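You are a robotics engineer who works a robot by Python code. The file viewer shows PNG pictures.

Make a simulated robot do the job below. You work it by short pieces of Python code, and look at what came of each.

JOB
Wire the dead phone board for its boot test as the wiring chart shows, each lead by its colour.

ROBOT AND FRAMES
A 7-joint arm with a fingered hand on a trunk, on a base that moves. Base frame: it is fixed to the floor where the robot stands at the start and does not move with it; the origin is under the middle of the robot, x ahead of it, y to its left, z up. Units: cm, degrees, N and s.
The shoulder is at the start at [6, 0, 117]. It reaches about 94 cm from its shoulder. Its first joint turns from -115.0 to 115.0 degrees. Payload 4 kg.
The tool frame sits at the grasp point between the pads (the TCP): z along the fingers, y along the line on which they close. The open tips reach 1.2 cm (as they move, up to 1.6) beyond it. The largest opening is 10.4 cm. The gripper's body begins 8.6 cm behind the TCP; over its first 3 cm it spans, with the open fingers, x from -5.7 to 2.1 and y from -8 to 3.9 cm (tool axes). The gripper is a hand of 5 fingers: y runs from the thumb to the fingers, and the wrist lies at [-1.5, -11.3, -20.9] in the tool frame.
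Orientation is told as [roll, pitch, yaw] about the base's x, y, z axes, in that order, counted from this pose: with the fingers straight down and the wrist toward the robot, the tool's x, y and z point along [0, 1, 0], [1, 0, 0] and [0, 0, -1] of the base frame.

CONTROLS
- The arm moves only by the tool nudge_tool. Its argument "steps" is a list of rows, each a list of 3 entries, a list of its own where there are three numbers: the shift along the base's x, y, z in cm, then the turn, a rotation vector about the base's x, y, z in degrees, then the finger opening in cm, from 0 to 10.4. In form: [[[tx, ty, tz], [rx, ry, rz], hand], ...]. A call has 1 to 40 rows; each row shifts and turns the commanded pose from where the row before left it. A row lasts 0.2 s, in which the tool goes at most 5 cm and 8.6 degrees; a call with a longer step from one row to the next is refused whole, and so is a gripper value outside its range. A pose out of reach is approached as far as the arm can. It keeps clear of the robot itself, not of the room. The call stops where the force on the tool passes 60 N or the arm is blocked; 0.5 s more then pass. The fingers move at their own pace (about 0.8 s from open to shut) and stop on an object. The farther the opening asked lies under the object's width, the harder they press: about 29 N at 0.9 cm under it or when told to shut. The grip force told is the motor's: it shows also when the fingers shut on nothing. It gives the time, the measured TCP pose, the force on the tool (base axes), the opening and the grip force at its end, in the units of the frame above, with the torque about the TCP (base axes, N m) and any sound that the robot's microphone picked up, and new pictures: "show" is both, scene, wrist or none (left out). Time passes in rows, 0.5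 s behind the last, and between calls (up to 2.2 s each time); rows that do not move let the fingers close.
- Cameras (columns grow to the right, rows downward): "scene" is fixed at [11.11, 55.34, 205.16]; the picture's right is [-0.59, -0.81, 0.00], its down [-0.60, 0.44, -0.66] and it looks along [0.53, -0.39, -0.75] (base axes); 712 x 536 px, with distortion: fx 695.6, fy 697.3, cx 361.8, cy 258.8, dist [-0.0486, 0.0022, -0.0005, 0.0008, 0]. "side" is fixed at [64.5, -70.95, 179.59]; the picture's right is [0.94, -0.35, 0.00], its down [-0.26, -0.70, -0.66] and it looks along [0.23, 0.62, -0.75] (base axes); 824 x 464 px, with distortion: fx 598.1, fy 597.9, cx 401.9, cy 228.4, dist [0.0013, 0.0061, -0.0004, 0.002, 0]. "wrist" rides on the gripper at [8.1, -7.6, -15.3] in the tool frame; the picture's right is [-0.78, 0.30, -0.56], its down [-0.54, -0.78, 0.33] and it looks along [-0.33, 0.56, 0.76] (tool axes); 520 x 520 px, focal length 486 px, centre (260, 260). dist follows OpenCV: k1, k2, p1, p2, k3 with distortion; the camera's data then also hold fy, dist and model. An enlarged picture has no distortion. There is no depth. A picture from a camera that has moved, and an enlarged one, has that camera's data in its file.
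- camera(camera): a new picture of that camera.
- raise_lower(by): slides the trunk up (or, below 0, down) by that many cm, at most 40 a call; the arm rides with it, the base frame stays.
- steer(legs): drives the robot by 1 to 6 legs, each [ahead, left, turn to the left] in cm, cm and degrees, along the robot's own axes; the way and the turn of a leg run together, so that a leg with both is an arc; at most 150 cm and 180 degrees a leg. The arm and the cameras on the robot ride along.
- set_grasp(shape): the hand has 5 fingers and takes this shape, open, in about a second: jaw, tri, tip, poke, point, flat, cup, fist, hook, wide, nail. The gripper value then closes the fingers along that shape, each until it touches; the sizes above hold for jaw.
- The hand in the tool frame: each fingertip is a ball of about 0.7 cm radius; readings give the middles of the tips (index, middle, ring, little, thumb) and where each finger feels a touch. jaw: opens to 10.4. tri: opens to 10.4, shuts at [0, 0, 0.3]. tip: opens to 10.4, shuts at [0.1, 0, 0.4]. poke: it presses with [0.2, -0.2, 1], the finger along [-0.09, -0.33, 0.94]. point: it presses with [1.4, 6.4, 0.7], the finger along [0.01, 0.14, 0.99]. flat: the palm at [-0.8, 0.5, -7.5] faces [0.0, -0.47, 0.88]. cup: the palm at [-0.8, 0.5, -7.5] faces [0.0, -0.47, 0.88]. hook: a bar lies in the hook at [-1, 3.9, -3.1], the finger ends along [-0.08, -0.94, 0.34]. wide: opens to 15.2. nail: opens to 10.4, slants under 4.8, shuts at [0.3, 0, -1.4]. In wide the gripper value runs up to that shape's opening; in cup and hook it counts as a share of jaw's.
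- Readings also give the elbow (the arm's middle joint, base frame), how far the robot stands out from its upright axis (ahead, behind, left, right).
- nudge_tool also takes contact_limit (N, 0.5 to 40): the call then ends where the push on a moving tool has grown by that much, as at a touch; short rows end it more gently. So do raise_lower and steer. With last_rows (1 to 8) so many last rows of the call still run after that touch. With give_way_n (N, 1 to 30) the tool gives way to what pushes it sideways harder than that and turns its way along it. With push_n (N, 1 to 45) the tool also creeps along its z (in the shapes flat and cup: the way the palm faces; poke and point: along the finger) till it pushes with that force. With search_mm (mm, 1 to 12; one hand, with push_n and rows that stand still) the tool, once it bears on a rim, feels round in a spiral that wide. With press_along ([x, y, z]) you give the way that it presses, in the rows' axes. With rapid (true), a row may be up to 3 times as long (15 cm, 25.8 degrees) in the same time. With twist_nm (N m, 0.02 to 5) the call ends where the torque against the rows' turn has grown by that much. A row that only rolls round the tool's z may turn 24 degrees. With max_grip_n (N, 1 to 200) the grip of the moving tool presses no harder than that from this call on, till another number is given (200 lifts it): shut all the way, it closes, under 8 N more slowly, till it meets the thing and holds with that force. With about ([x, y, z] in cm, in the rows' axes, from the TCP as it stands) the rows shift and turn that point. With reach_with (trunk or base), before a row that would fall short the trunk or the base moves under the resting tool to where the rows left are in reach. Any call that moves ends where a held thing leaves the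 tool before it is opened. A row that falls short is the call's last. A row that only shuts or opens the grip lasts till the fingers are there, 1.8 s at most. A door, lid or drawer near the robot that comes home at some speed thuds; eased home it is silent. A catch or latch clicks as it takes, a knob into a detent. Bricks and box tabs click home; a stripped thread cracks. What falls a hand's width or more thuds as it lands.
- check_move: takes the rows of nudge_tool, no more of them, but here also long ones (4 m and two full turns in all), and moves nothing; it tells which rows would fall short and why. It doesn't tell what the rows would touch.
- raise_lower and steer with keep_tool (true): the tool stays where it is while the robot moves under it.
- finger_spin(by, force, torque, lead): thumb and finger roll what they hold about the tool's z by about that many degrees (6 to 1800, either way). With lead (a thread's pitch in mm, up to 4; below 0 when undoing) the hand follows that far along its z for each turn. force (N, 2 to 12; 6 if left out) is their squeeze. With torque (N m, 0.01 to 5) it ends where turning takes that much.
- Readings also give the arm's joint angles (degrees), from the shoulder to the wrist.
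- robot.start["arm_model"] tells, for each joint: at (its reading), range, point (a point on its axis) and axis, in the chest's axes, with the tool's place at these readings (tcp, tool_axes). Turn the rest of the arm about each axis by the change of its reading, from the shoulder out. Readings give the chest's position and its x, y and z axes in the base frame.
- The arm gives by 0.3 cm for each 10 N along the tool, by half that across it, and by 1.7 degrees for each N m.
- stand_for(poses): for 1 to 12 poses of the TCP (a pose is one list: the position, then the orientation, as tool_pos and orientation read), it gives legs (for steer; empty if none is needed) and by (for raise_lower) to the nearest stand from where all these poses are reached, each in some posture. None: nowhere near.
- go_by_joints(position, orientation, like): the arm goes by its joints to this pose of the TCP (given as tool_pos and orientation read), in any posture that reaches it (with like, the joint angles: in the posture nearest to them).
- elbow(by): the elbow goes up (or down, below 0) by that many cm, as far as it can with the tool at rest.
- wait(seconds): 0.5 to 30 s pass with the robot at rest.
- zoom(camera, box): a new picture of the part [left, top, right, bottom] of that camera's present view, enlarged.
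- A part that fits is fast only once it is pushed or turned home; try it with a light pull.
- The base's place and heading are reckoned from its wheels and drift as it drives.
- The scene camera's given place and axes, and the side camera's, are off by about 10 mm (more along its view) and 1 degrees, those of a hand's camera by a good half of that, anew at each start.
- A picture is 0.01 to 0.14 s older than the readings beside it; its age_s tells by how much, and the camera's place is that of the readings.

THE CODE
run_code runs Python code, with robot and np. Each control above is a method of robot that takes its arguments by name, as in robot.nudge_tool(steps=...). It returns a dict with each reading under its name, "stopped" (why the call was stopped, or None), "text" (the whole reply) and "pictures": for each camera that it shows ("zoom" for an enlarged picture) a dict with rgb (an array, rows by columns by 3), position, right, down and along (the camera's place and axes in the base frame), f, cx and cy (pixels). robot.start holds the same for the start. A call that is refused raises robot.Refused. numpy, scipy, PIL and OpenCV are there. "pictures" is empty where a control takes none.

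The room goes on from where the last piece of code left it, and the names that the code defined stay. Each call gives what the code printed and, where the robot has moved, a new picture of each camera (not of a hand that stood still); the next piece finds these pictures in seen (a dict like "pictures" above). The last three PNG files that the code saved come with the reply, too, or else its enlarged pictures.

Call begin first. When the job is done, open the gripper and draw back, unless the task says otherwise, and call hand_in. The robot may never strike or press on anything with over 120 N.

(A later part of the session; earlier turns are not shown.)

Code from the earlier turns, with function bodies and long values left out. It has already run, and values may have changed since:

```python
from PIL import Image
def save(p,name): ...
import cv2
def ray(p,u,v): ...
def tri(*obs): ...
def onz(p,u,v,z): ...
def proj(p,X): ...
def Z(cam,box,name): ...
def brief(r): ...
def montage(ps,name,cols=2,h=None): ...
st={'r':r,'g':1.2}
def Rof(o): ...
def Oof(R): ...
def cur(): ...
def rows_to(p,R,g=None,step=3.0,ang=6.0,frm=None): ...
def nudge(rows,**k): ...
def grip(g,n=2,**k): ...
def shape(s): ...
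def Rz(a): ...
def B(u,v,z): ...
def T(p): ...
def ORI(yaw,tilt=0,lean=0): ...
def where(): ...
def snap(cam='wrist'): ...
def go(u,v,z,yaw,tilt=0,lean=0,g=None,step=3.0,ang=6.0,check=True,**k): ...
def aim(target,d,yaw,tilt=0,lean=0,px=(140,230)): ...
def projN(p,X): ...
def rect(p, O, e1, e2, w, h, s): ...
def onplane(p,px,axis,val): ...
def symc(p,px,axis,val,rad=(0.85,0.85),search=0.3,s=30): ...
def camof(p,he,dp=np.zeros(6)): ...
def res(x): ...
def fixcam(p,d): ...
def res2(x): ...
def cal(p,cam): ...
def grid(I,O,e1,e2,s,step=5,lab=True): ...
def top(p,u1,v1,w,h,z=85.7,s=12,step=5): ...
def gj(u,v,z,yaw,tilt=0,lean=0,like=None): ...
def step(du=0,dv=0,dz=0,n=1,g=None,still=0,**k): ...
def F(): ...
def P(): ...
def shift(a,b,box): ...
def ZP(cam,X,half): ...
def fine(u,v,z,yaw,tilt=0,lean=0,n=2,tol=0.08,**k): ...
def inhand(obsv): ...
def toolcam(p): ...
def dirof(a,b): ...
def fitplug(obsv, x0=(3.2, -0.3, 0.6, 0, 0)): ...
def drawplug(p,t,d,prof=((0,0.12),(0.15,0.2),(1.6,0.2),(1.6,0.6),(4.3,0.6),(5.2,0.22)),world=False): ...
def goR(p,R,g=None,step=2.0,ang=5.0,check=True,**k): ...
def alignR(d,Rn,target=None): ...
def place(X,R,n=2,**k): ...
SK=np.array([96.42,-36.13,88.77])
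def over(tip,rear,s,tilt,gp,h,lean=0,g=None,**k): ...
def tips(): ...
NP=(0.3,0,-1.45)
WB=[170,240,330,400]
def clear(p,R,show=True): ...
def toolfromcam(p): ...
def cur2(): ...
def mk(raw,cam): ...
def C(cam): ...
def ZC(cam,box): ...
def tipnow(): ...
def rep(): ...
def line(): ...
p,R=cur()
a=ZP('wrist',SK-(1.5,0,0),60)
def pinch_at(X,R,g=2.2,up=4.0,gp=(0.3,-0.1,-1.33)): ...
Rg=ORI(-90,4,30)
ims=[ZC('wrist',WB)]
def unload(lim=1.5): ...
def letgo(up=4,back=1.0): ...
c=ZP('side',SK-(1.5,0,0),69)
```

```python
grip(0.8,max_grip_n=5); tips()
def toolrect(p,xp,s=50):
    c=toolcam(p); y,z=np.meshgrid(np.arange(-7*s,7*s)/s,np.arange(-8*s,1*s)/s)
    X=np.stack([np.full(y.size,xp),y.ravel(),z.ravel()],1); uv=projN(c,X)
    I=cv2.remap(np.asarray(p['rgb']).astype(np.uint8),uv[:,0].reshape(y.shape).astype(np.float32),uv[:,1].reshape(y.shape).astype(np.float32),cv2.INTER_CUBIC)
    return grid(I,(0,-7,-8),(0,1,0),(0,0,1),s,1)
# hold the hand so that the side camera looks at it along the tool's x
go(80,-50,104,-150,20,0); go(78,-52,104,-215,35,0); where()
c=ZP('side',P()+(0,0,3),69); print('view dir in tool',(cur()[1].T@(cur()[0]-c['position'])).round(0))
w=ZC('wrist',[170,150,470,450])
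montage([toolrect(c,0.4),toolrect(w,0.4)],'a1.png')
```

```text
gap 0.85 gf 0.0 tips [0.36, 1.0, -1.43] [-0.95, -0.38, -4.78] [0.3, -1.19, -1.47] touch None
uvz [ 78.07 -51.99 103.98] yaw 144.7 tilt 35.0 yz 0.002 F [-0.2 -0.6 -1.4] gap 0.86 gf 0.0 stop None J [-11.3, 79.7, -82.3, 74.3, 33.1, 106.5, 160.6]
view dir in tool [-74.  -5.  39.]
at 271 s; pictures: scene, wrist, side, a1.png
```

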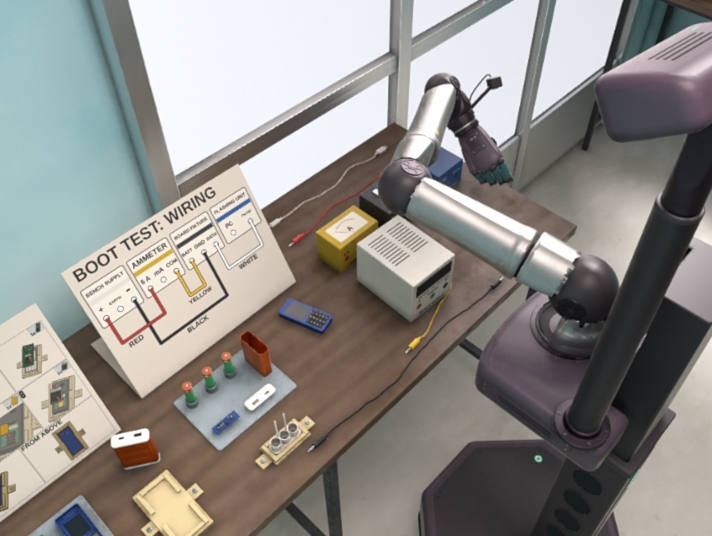

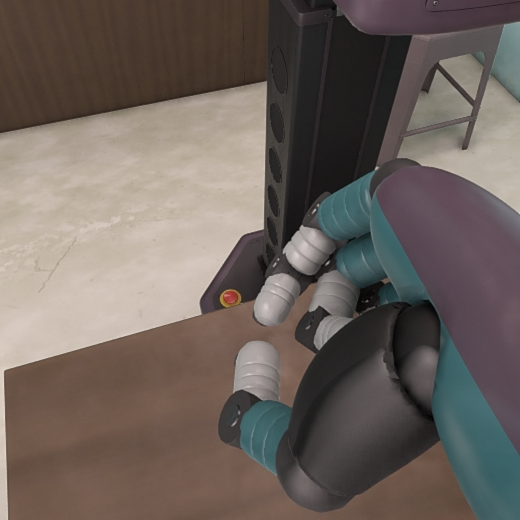

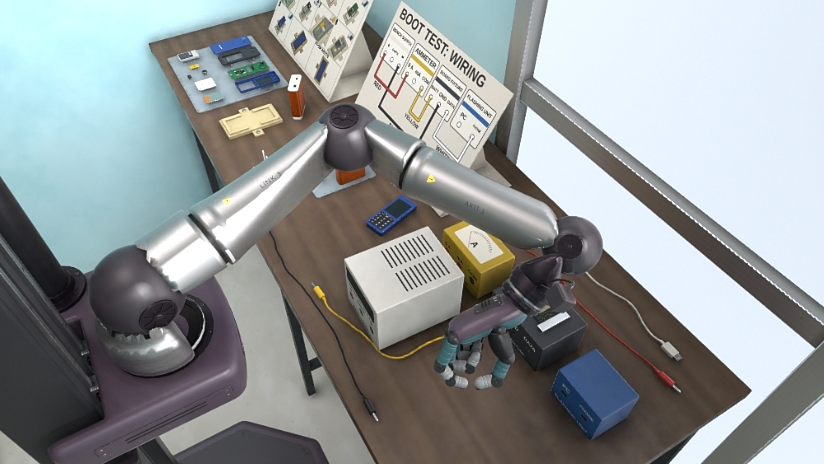

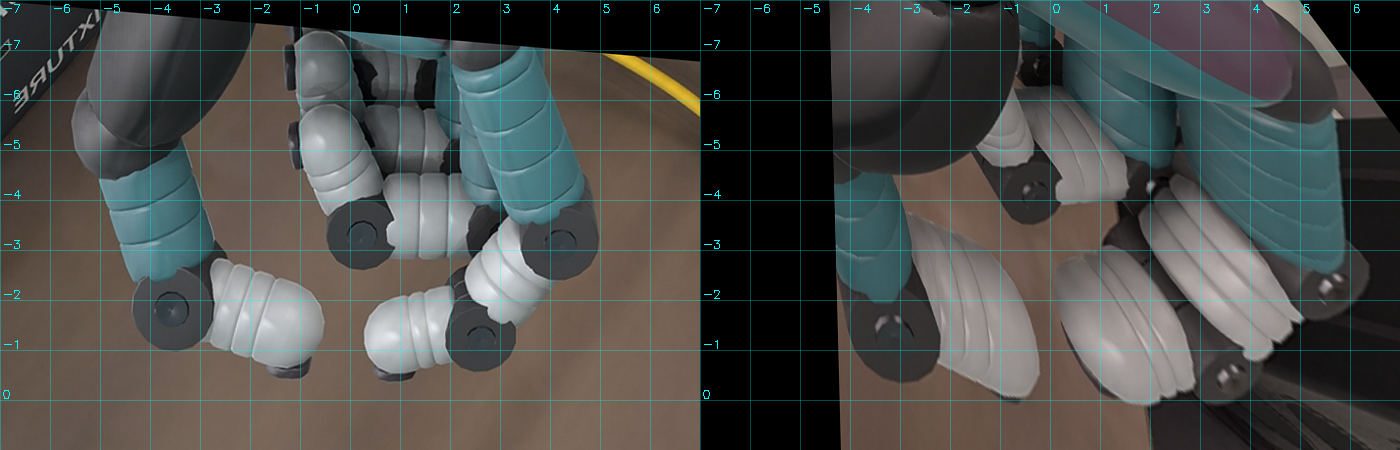

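```python
SPH=[(-1.5,-11.3,-20.9,5.2),(-1.5,-8.6,-17.3,4.3),(-1.5,-7.1,-15.3,3.9),(-1.5,-5,-12.5,3.2),(0.7,-4.0,-9.8,1.7),(0.4,-3.8,-7.3,1.6),(0.3,-4.5,-5.5,1.25),(0.3,-3.6,-2.2,0.95),(0.3,-1.3,-1.5,0.75),(0.3,1.1,-1.4,0.75),(0.4,2.7,-1.7,0.85),(0.7,4.25,-3.6,0.95),(1.05,2.7,-7.6,1.0),(0.6,0,-9.5,1.5),(-4.2,0,-9.3,1.6),(-4,-3,-11,1.7),(-4.7,2,-7.8,1.1),(-4.4,2.5,-4.2,1.0),(-2.7,3,-3.8,1.0),(-0.9,2.9,-3.5,0.9),(-0.9,0.3,-3.2,0.8),(-2.6,0.5,-3.7,0.9),(-3.9,0.5,-4.3,0.9),(8.4,-8.2,-16.1,2.6),(4.5,-8.5,-17,1.5)]
go(80,-50,104,-150,20,0); go(80,-52,102,-90,15,0); go(84,-56,94,-35,35,-5,g=2.5); where()
a=ZP('wrist',(96.4,-56.5,88.77),60)
go(85,-47,94,-45,35,-5); b=ZP('wrist',(96.4,-43,88.77),60)
def face(p,u,v1,z1,w,h,s=100): return grid(rect(p,(u,v1,z1),(0,-1,0),(0,0,-1),w,h,s),(u,v1,z1),(0,-1,0),(0,0,-1),s,1)
montage([face(a,96.42,-52.5,90.5,8,3.5,130),face(b,96.42,-39,90.5,8,3.5,130)],'a1.png',cols=1)
go(88,-52,104,-10,10,0); go(112,-56,100,0,10,0); where()
c=ZP('wrist',(119.5,-56.5,85.7),50); save(c,'a2.png')
```

```text
uvz [ 83.88 -55.84  93.84] yaw -38.1 tilt 35.0 yz 0.073 F [-0.5  0.2  0.5] gap 2.53 gf 0.1 stop None J [81.6, 51.3, 28.8, 107.6, -86.9, -24.0, 73.7]
uvz [112.31 -55.92 100.01] yaw -0.2 tilt 9.7 yz 0.003 F [ 0.  -0.4  0.5] gap 2.54 gf 0.1 stop None J [48.9, 84.1, 80.3, 31.5, -57.0, 57.6, -20.7]
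at 285 s; pictures: scene, wrist, side, a1.png, a2.png
```

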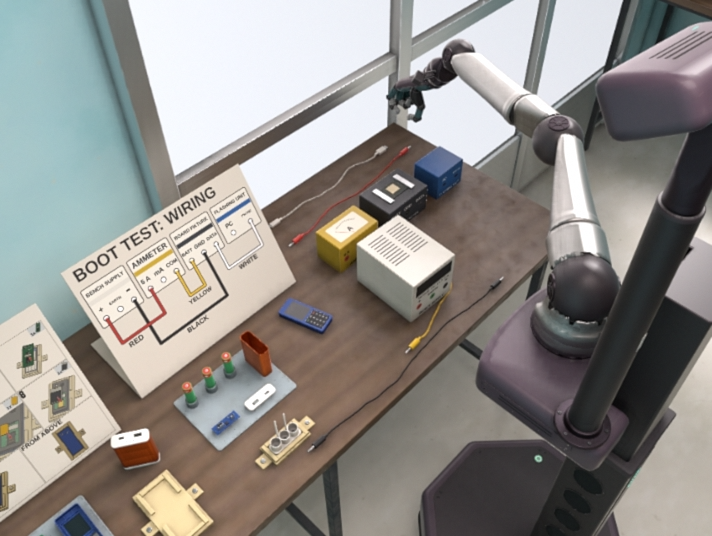

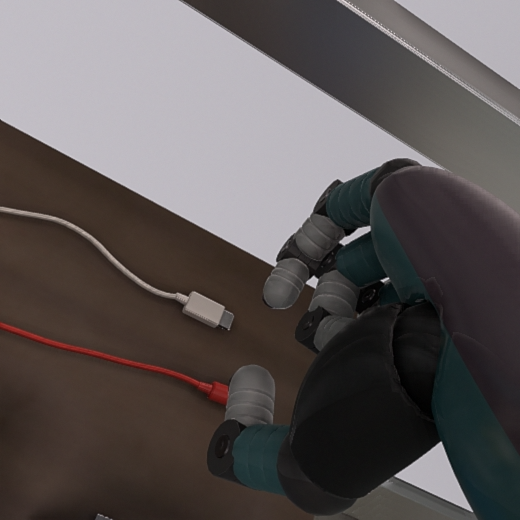

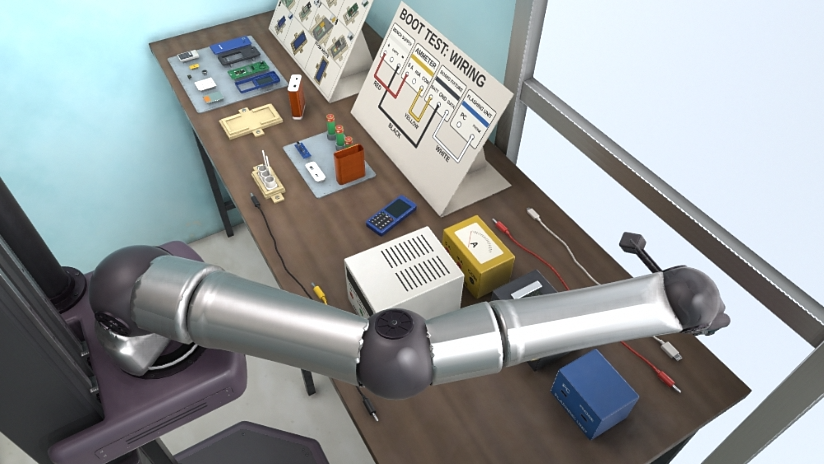

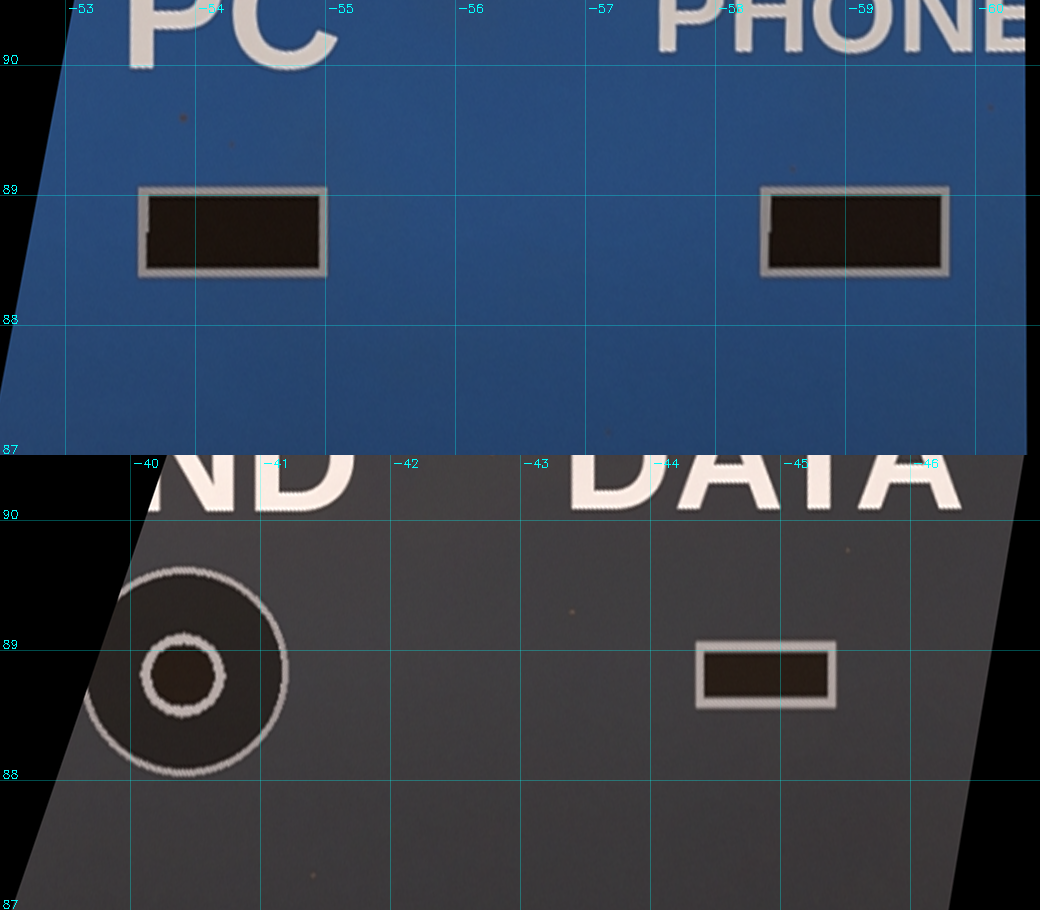

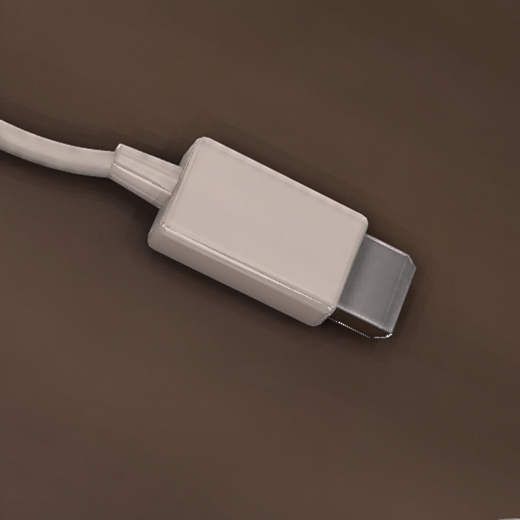

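```python
go(95,-40,110,0,6,0); 
gj(98,-26,108,0,6,like=[0,35,0,85,0,25,0]); where()
for h in (8,0.8):
    R=ORI(0,6); clear(B(119.4,-17.9,85.05+h)-R@np.array(NP),R)
R=ORI(0,12); clear(B(119.4,-17.9,85.05+0.8)-R@np.array(NP),R)
go(113,-22,97,0,10,0); where(); clear(*cur())
a=ZP('wrist',(119.4,-18,85.7),55)
montage([top(a,122,-14.5,7,5,z=85.95,s=110,step=1),a],'a1.png')
```

```text
Traceback (most recent call last):
  File "code44", line 3, in <module>
    gj(98,-26,108,0,6,like=[0,35,0,85,0,25,0]); where()
    ~~^^^^^^^^^^^^^^^^^^^^^^^^^^^^^^^^^^^^^^^^
  File "code16", line 4, in gj
    r=robot.go_by_joints(position=[float(a) for a in B(u,v,z)],orientation=[float(a) for a in Oof(ORI(yaw,tilt,lean))],**k); st['r']=r; return r
Refused: it found no way there; nothing moved
at 288 s; pictures: scene, wrist, side
```

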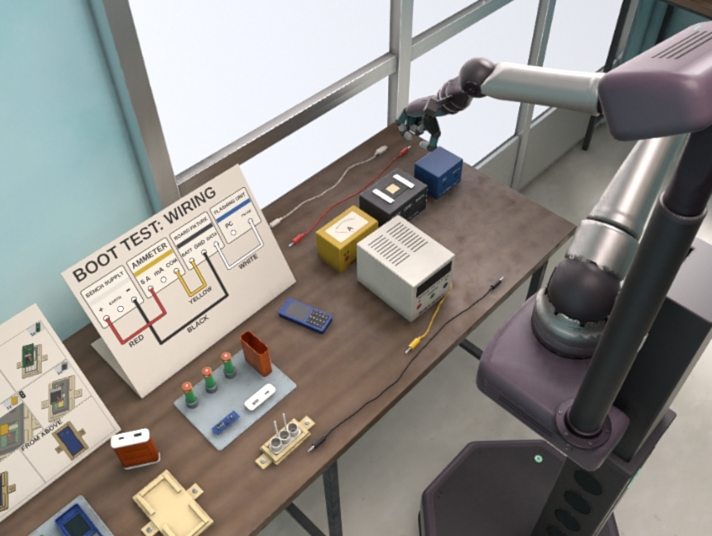

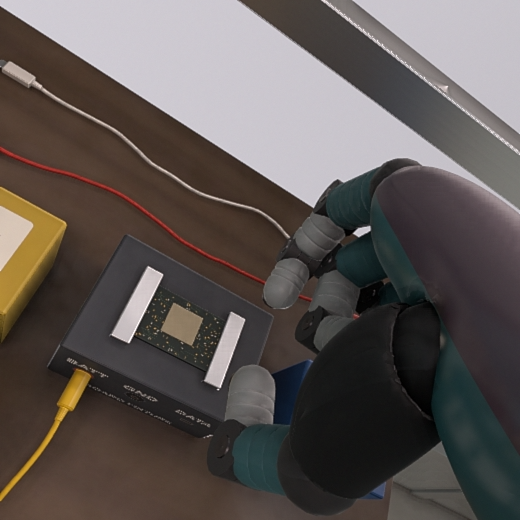

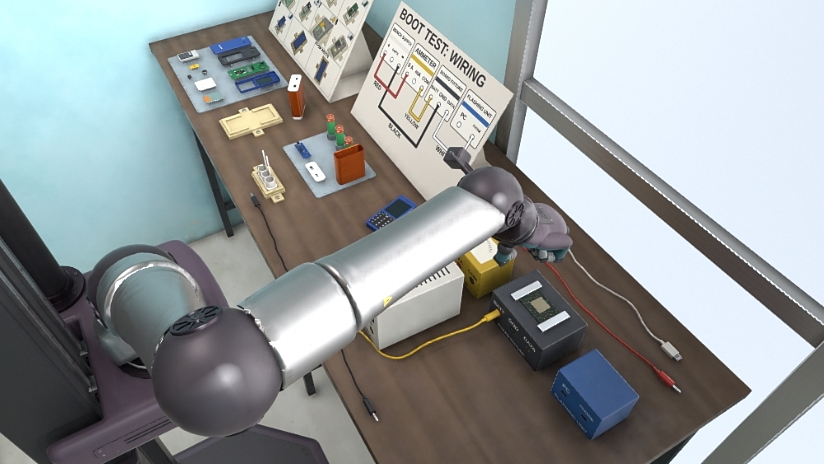

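```python
where()
st['r']=robot.elbow(by=15); where(); print(T(st['r']['elbow']))
go(100,-27,106,0,6,0); where()
for h in (8,0.8):
    R=ORI(0,6); clear(B(119.4,-17.9,85.05+h)-R@np.array(NP),R)
R=ORI(0,12); clear(B(119.4,-17.9,85.05+0.8)-R@np.array(NP),R)
clear(B(113,-23,97),ORI(0,10))
go(113,-23,97,0,10,0); where(); print(T(st['r']['elbow']))
a=ZP('wrist',(119.4,-18,85.7),55)
montage([top(a,122,-14.5,7,5,z=85.95,s=110,step=1),a],'a1.png')
```

```text
uvz [ 94.9  -39.92 110.06] yaw 0.1 tilt 6.1 yz 0.000 F [-0.2 -0.7 -0.1] gap 2.54 gf 0.1 stop None J [78.9, 56.5, 84.4, 98.3, -63.5, 43.8, 20.1]
uvz [ 94.86 -39.8  110.04] yaw 0.2 tilt 6.2 yz 0.000 F [-0.1 -0.4 -0.5] gap 2.54 gf 0.1 stop None J [43.1, 24.5, 20.6, 98.1, 24.7, 29.4, -42.9]
[ 55.13 -33.96 148.87]
uvz [100.14 -27.17 105.81] yaw 0.2 tilt 5.8 yz 0.003 F [-0.1 -1.   0.1] gap 2.54 gf 0.1 stop None J [17.9, 29.1, 11.5, 98.4, 16.4, 17.5, -21.9]
clear {'chart': (1.4, 23)}
clear {'table': (0.0, 9), 'chart': (0.1, 23)}
clear {'table': (0.0, 9), 'chart': (1.7, 23)}
clear {}
uvz [113.13 -23.29  97.09] yaw -0.2 tilt 10.0 yz -0.007 F [-0.  -0.1 -0.1] gap 2.54 gf 0.1 stop None J [8.9, 54.7, 7.7, 69.8, 15.5, 20.4, -15.7]
[ 72.67 -28.49 137.14]
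at 294 s; pictures: scene, wrist, side, a1.png
```

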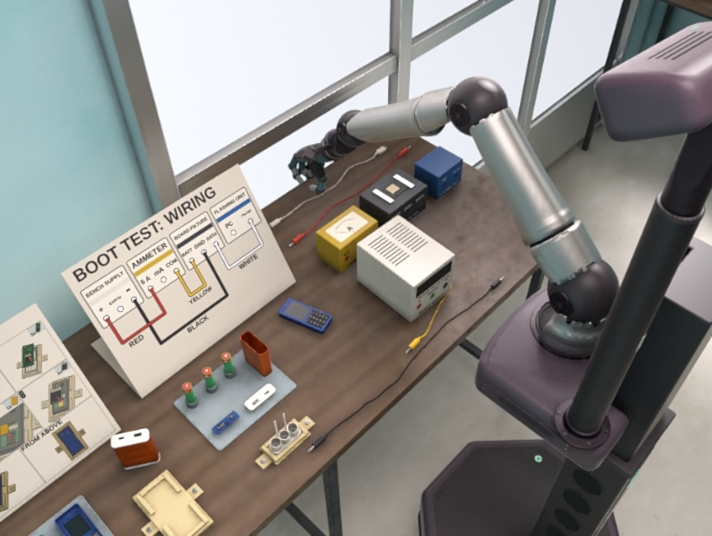

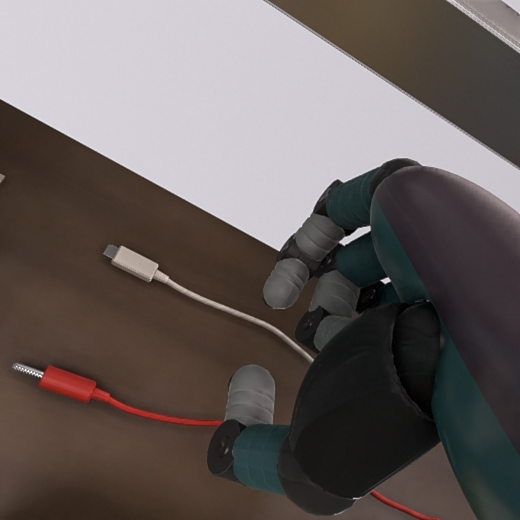

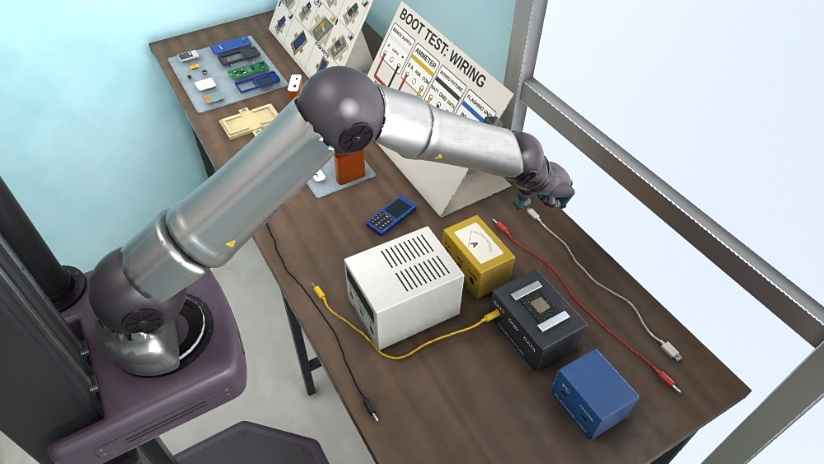

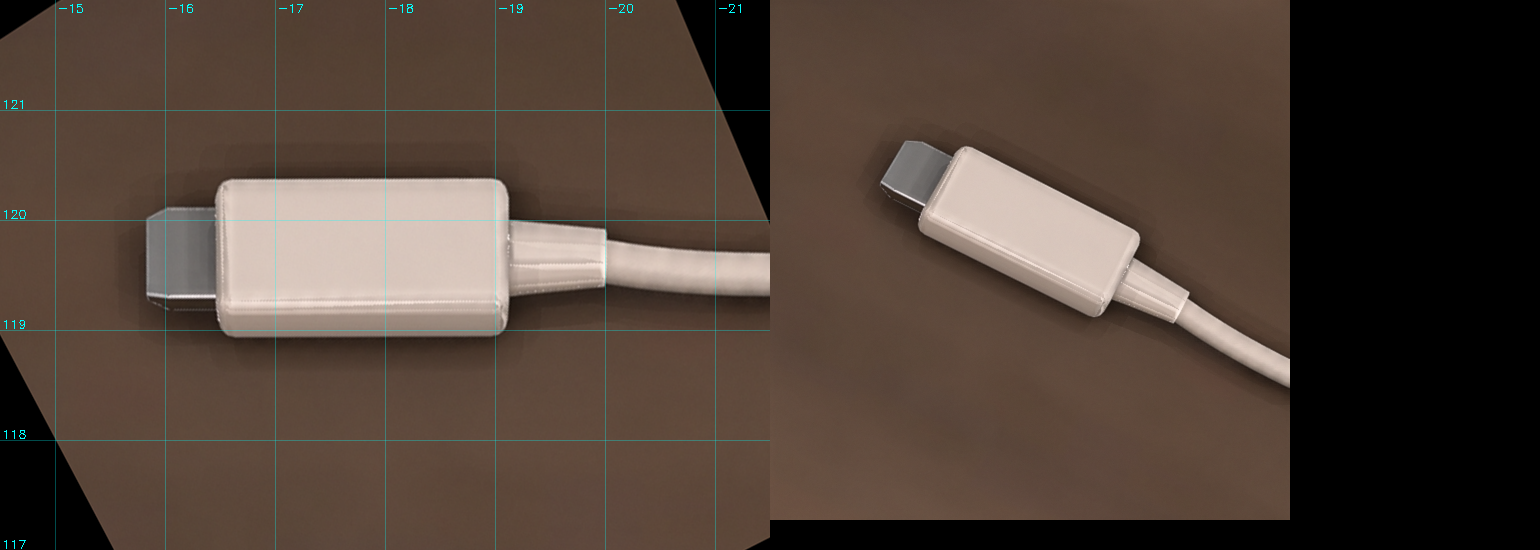

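```python
def nailpick(tip,rear,s,tilt,g=2.3,f=5,lean=0,h0=3.0):
    r=over(tip,rear,s,tilt,NP,h0,lean=lean,g=g); 
    if r is None or r['stopped']: return None
    r=over(tip,rear,s,tilt,NP,1.15,lean=lean,g=g,contact_limit=3)
    if r is None or r['stopped']: where(); line(); return None
    t=np.array(tip,float);d=t-np.array(rear,float);d/=np.linalg.norm(d);q=t-s*d
    p,R=cur2(); e=q-T(p+R@np.array(NP))[:2]
    step(du=e[0],dv=e[1],dz=-0.3,still=1)
    r=nudge([[[0,0,0],[0,0,0],g]]*5,push_n=3,press_along=[0,0,-1]); where(); tips()
    r=nudge([[[0,0,0],[0,0,0],0]]*3,push_n=3,press_along=[0,0,-1],max_grip_n=f); tips()
    a=ZC('wrist',WB)
    r=step(dz=1.6,n=2,still=1); tips()
    return a,ZC('wrist',WB)
R=ORI(0,9); clear(B(119.78,-18.2,85.05+0.8)-R@np.array(NP),R)
go(118,-21,92,0,9,0)
o=nailpick((119.76,-15.82),(119.78,-20),2.35,9,g=2.2)
if o:
    st['r']=robot.wait(seconds=4); tips()
    montage(list(o)+[ZC('wrist',WB)],'a1.png',cols=3)
```

```text
clear {'table': (0.0, 9), 'chart': (1.3, 23)}
uvz [119.97 -18.37  84.25] yaw 0.4 tilt 9.0 yz 0.000 F [-0.3 -1.1  3.8] gap 2.3 gf 0.1 stop None J [0.7, 79.3, 3.1, 43.0, 14.1, 21.1, -10.0]
  gap 2.3 gf 0.1 tips [0.29, 1.83, -1.37] [-0.96, -0.4, -4.74] [0.16, -1.94, -1.54] touch [[0.14, 1.8, -0.77], None, None, None, [-0.25, -2.03, -0.8]]
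  gap 0.96 gf 5.4 tips [0.36, 0.99, -1.39] [-0.91, -0.41, -5.0] [0.27, -1.29, -1.63] touch [[0.2, 0.71, -1.0], None, None, None, [0.26, -0.62, -1.37]]
  gap 0.77 gf 5.2 tips [0.32, 0.95, -1.33] [-0.86, -0.29, -5.72] [0.32, -1.32, -1.48] touch [[0.17, 0.46, -1.24], None, None, None, [0.29, -0.86, -1.31]]
  gap 0.77 gf 4.8 tips [0.32, 0.95, -1.33] [-0.86, -0.29, -5.72] [0.32, -1.32, -1.48] touch [[0.18, 0.46, -1.21], None, None, None, [0.35, -0.78, -1.32]]
at 306 s; pictures: scene, wrist, side, a1.png
```

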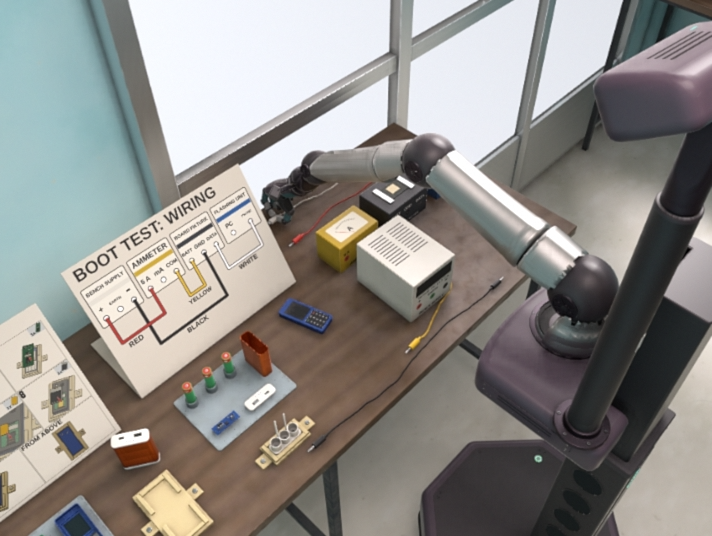

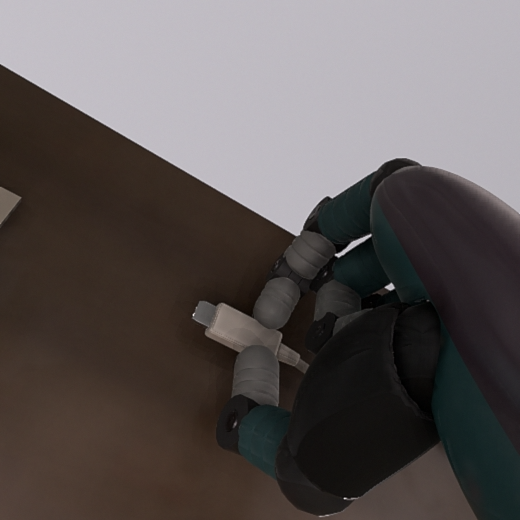

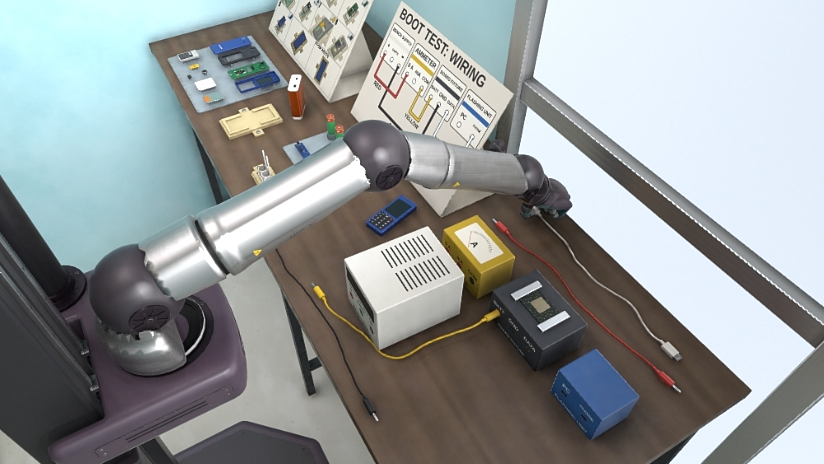

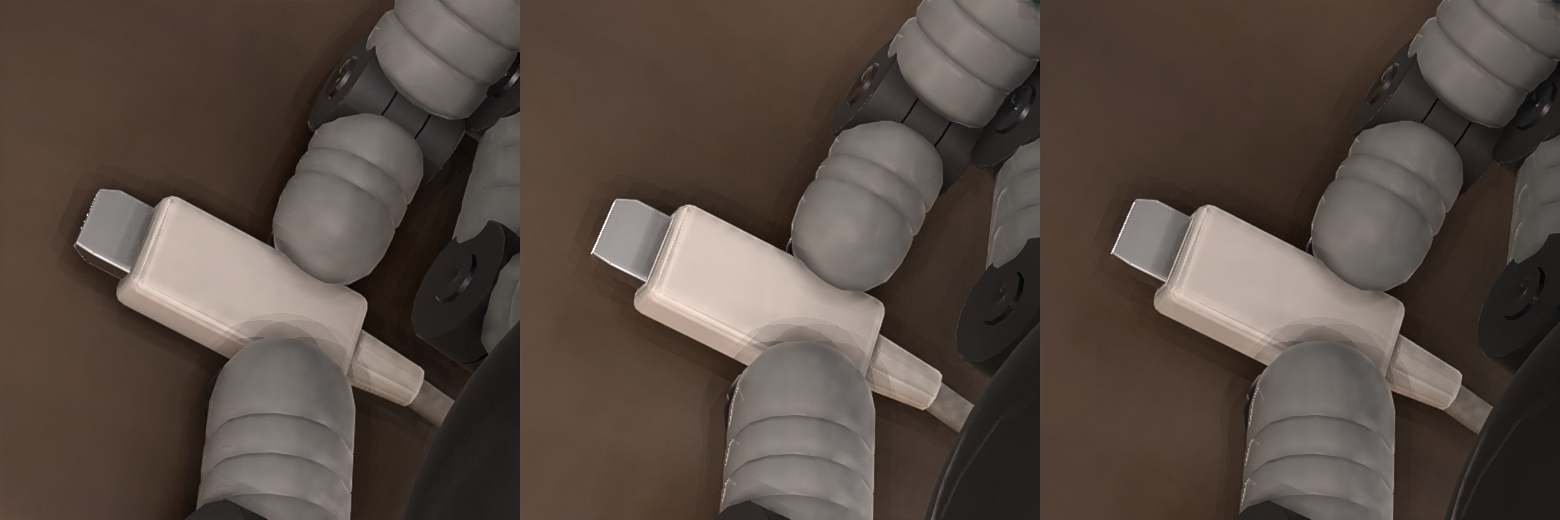

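```python
def path(ps,step=1.5,ang=4,**k):
    for q in ps:
        r=go(*q,step=step,ang=ang,**k)
        if r is None or r['stopped']: where(); return False
    where(); tips(); return True
path([(118,-24,90,0,12),(112,-34,103,-10,25),(109,-44,112,-40,35)])
save(ZC('wrist',WB),'a1.png')
```

```text
uvz [109.07 -44.02 111.96] yaw -40.0 tilt 34.6 yz 0.003 F [-0.1 -0.2 -0.2] gap 0.68 gf 4.5 stop None J [34.5, 38.3, 13.2, 80.1, 31.6, 19.2, -1.4]
  gap 0.68 gf 4.5 tips [0.4, 1.01, -1.34] [-0.86, -0.29, -5.72] [0.32, -1.32, -1.48] touch [[0.21, 0.5, -1.03], None, None, None, [0.19, -0.79, -1.18]]
at 315 s; pictures: scene, wrist, side, a1.png
```

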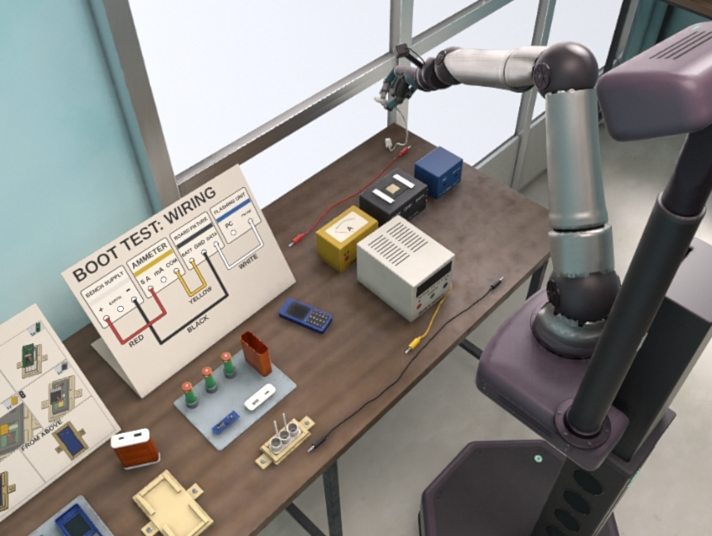

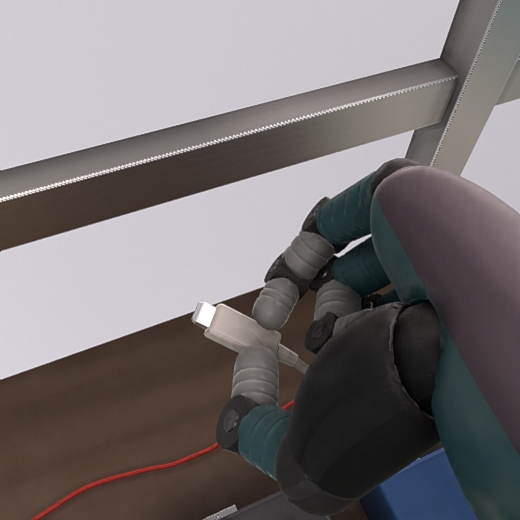

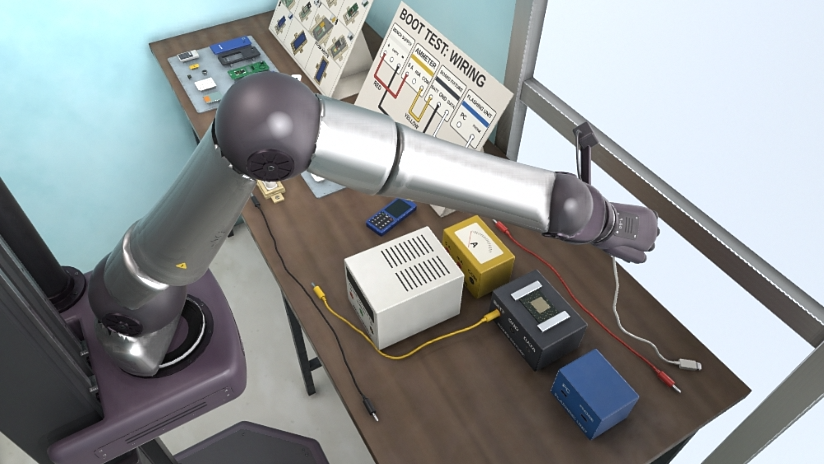

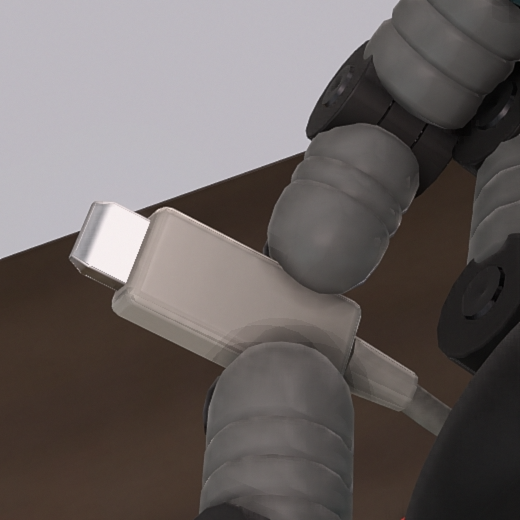

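```python
ok=path([(108,-50,124,-65,50),(104,-53,137,-85,55)],step=2.0,ang=4)
a=ZC('wrist',WB); s1=C('side')
if ok: ok=path([(86,-56,137,-90,55)],step=1.5)
montage([a,ZC('wrist',WB),s1],'a1.png',cols=2)
```

```text
uvz [104.01 -53.19 137.05] yaw -84.8 tilt 54.9 yz 0.009 F [ 1.1 -0.1 -0.8] gap 0.72 gf 3.3 stop None J [-7.1, 21.3, -45.6, 77.9, 14.1, 24.0, 67.7]
  gap 0.72 gf 3.3 tips [0.4, 1.01, -1.34] [-0.98, -0.29, -5.43] [0.32, -1.32, -1.48] touch [[0.33, 0.49, -1.1], None, None, None, [0.36, -0.81, -1.21]]
uvz [ 85.97 -56.02 137.04] yaw -90.1 tilt 55.0 yz 0.002 F [ 0.5  0.1 -0.9] gap 0.72 gf 3.3 stop None J [-20.6, -10.9, -53.8, 102.3, -33.5, 23.8, 95.1]
  gap 0.72 gf 3.3 tips [0.4, 1.01, -1.34] [-0.98, -0.29, -5.43] [0.32, -1.32, -1.48] touch [[0.3, 0.49, -1.06], None, None, None, [0.29, -0.78, -1.31]]
at 325 s; pictures: scene, wrist, side, a1.png
```

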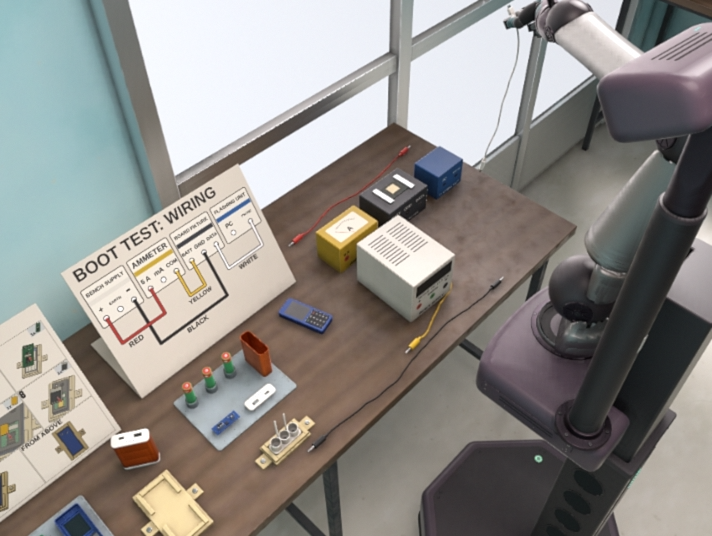

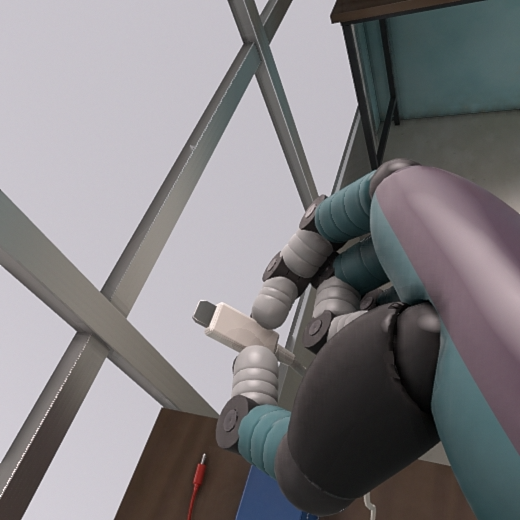

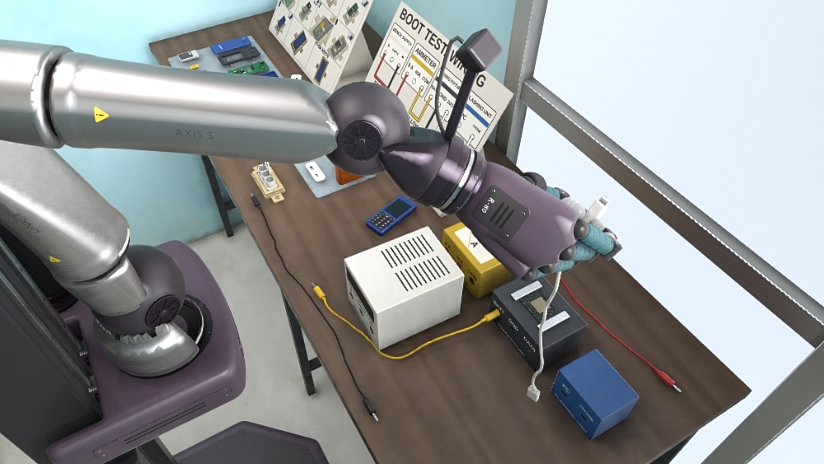

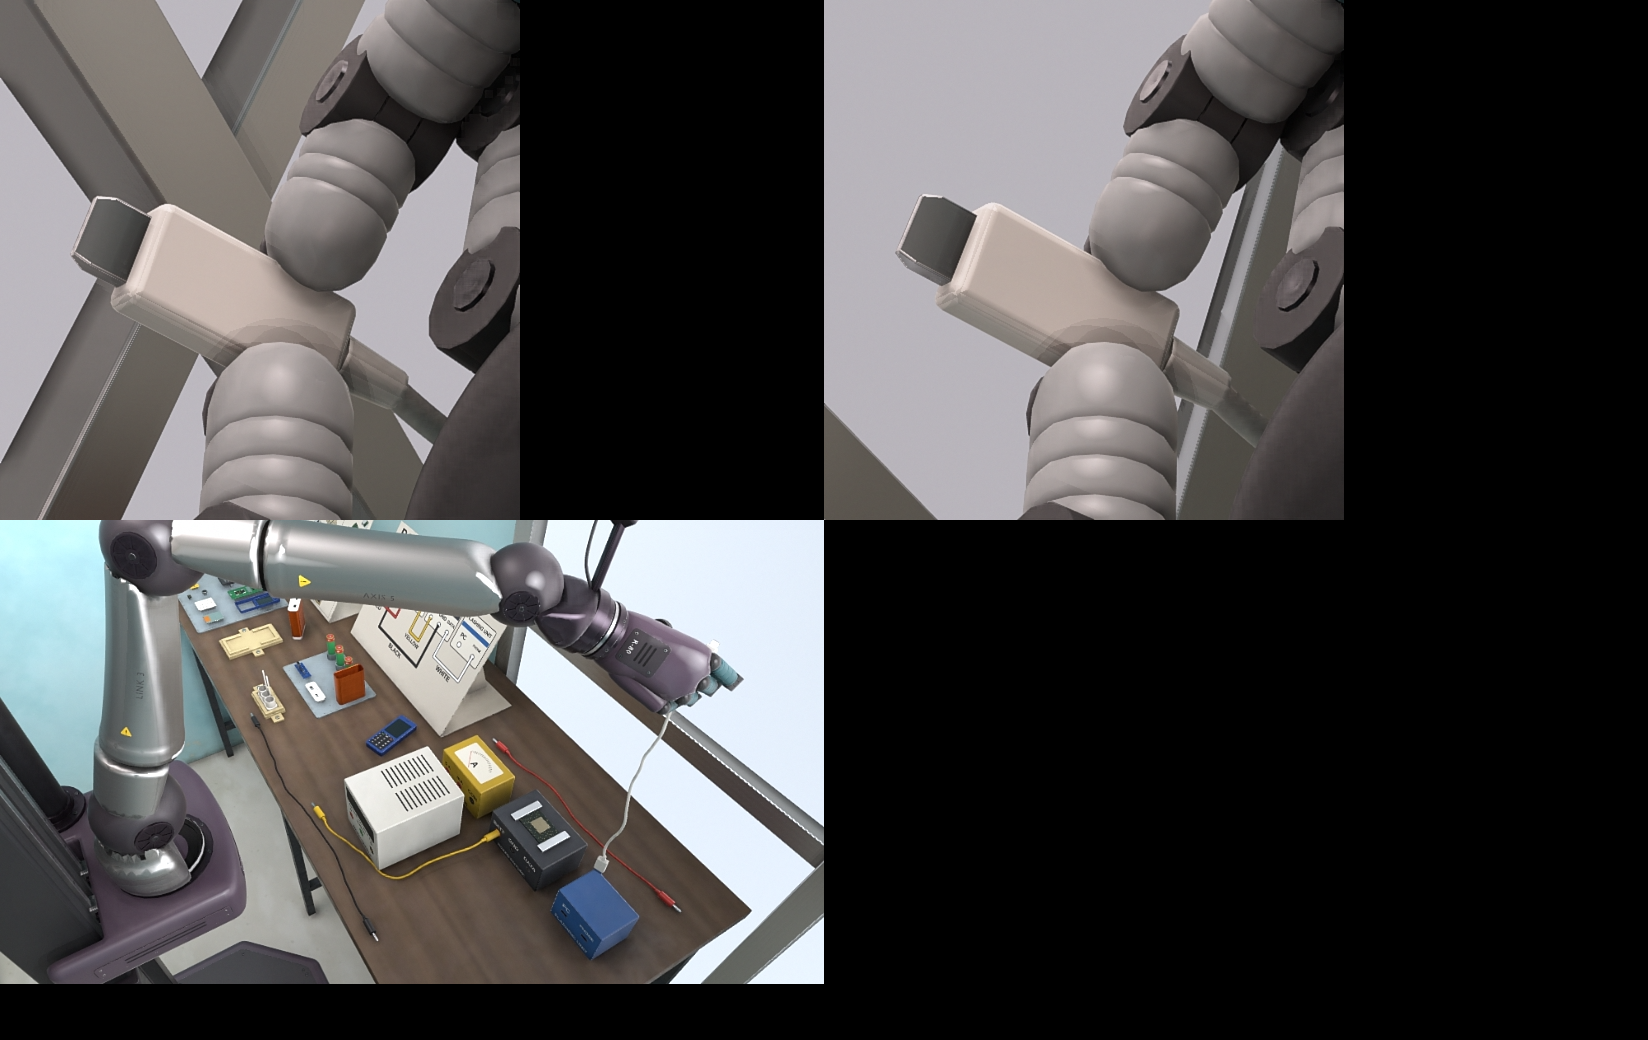

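```python
ok=path([(84,-59,126,-90,55),(83,-53,117,-90,45),(82,-48,103,-90,25),(85,-46.5,90,-90,6)],step=1.5,ang=4)
b=ZC('wrist',WB); d=ZP('scene',P()+(1,0,1.3),50); c=ZP('side',P()+(1,0,1.3),69)
montage([b,d,c],'a1.png',cols=2)
```

```text
CHECK: would fall short: row 9, 10, 11 (row 9: joint 1, 2 at its end (1 is at the shoulder); short by 0.5 cm and 1.0 degrees; another posture of the arm reaches the last pose; with reach_with the robot looks for a place from which the rows are in reach)
fingertips at the last pose, as now bent (base frame): [[88.9, -34.9, 104.2], [85.8, -34.1, 107.4], [84.0, -34.1, 107.3], [82.7, -34.2, 107.4], [88.3, -32.6, 104.4]]
uvz [ 83.03 -52.96 117.13] yaw -90.3 tilt 45.0 yz -0.005 F [-0.6  0.4  0.7] gap 0.72 gf 3.1 stop None J [-97.2, -2.4, -134.1, 125.5, 75.6, -9.8, -11.8]
at 336 s; pictures: scene, wrist, side, a1.png
```

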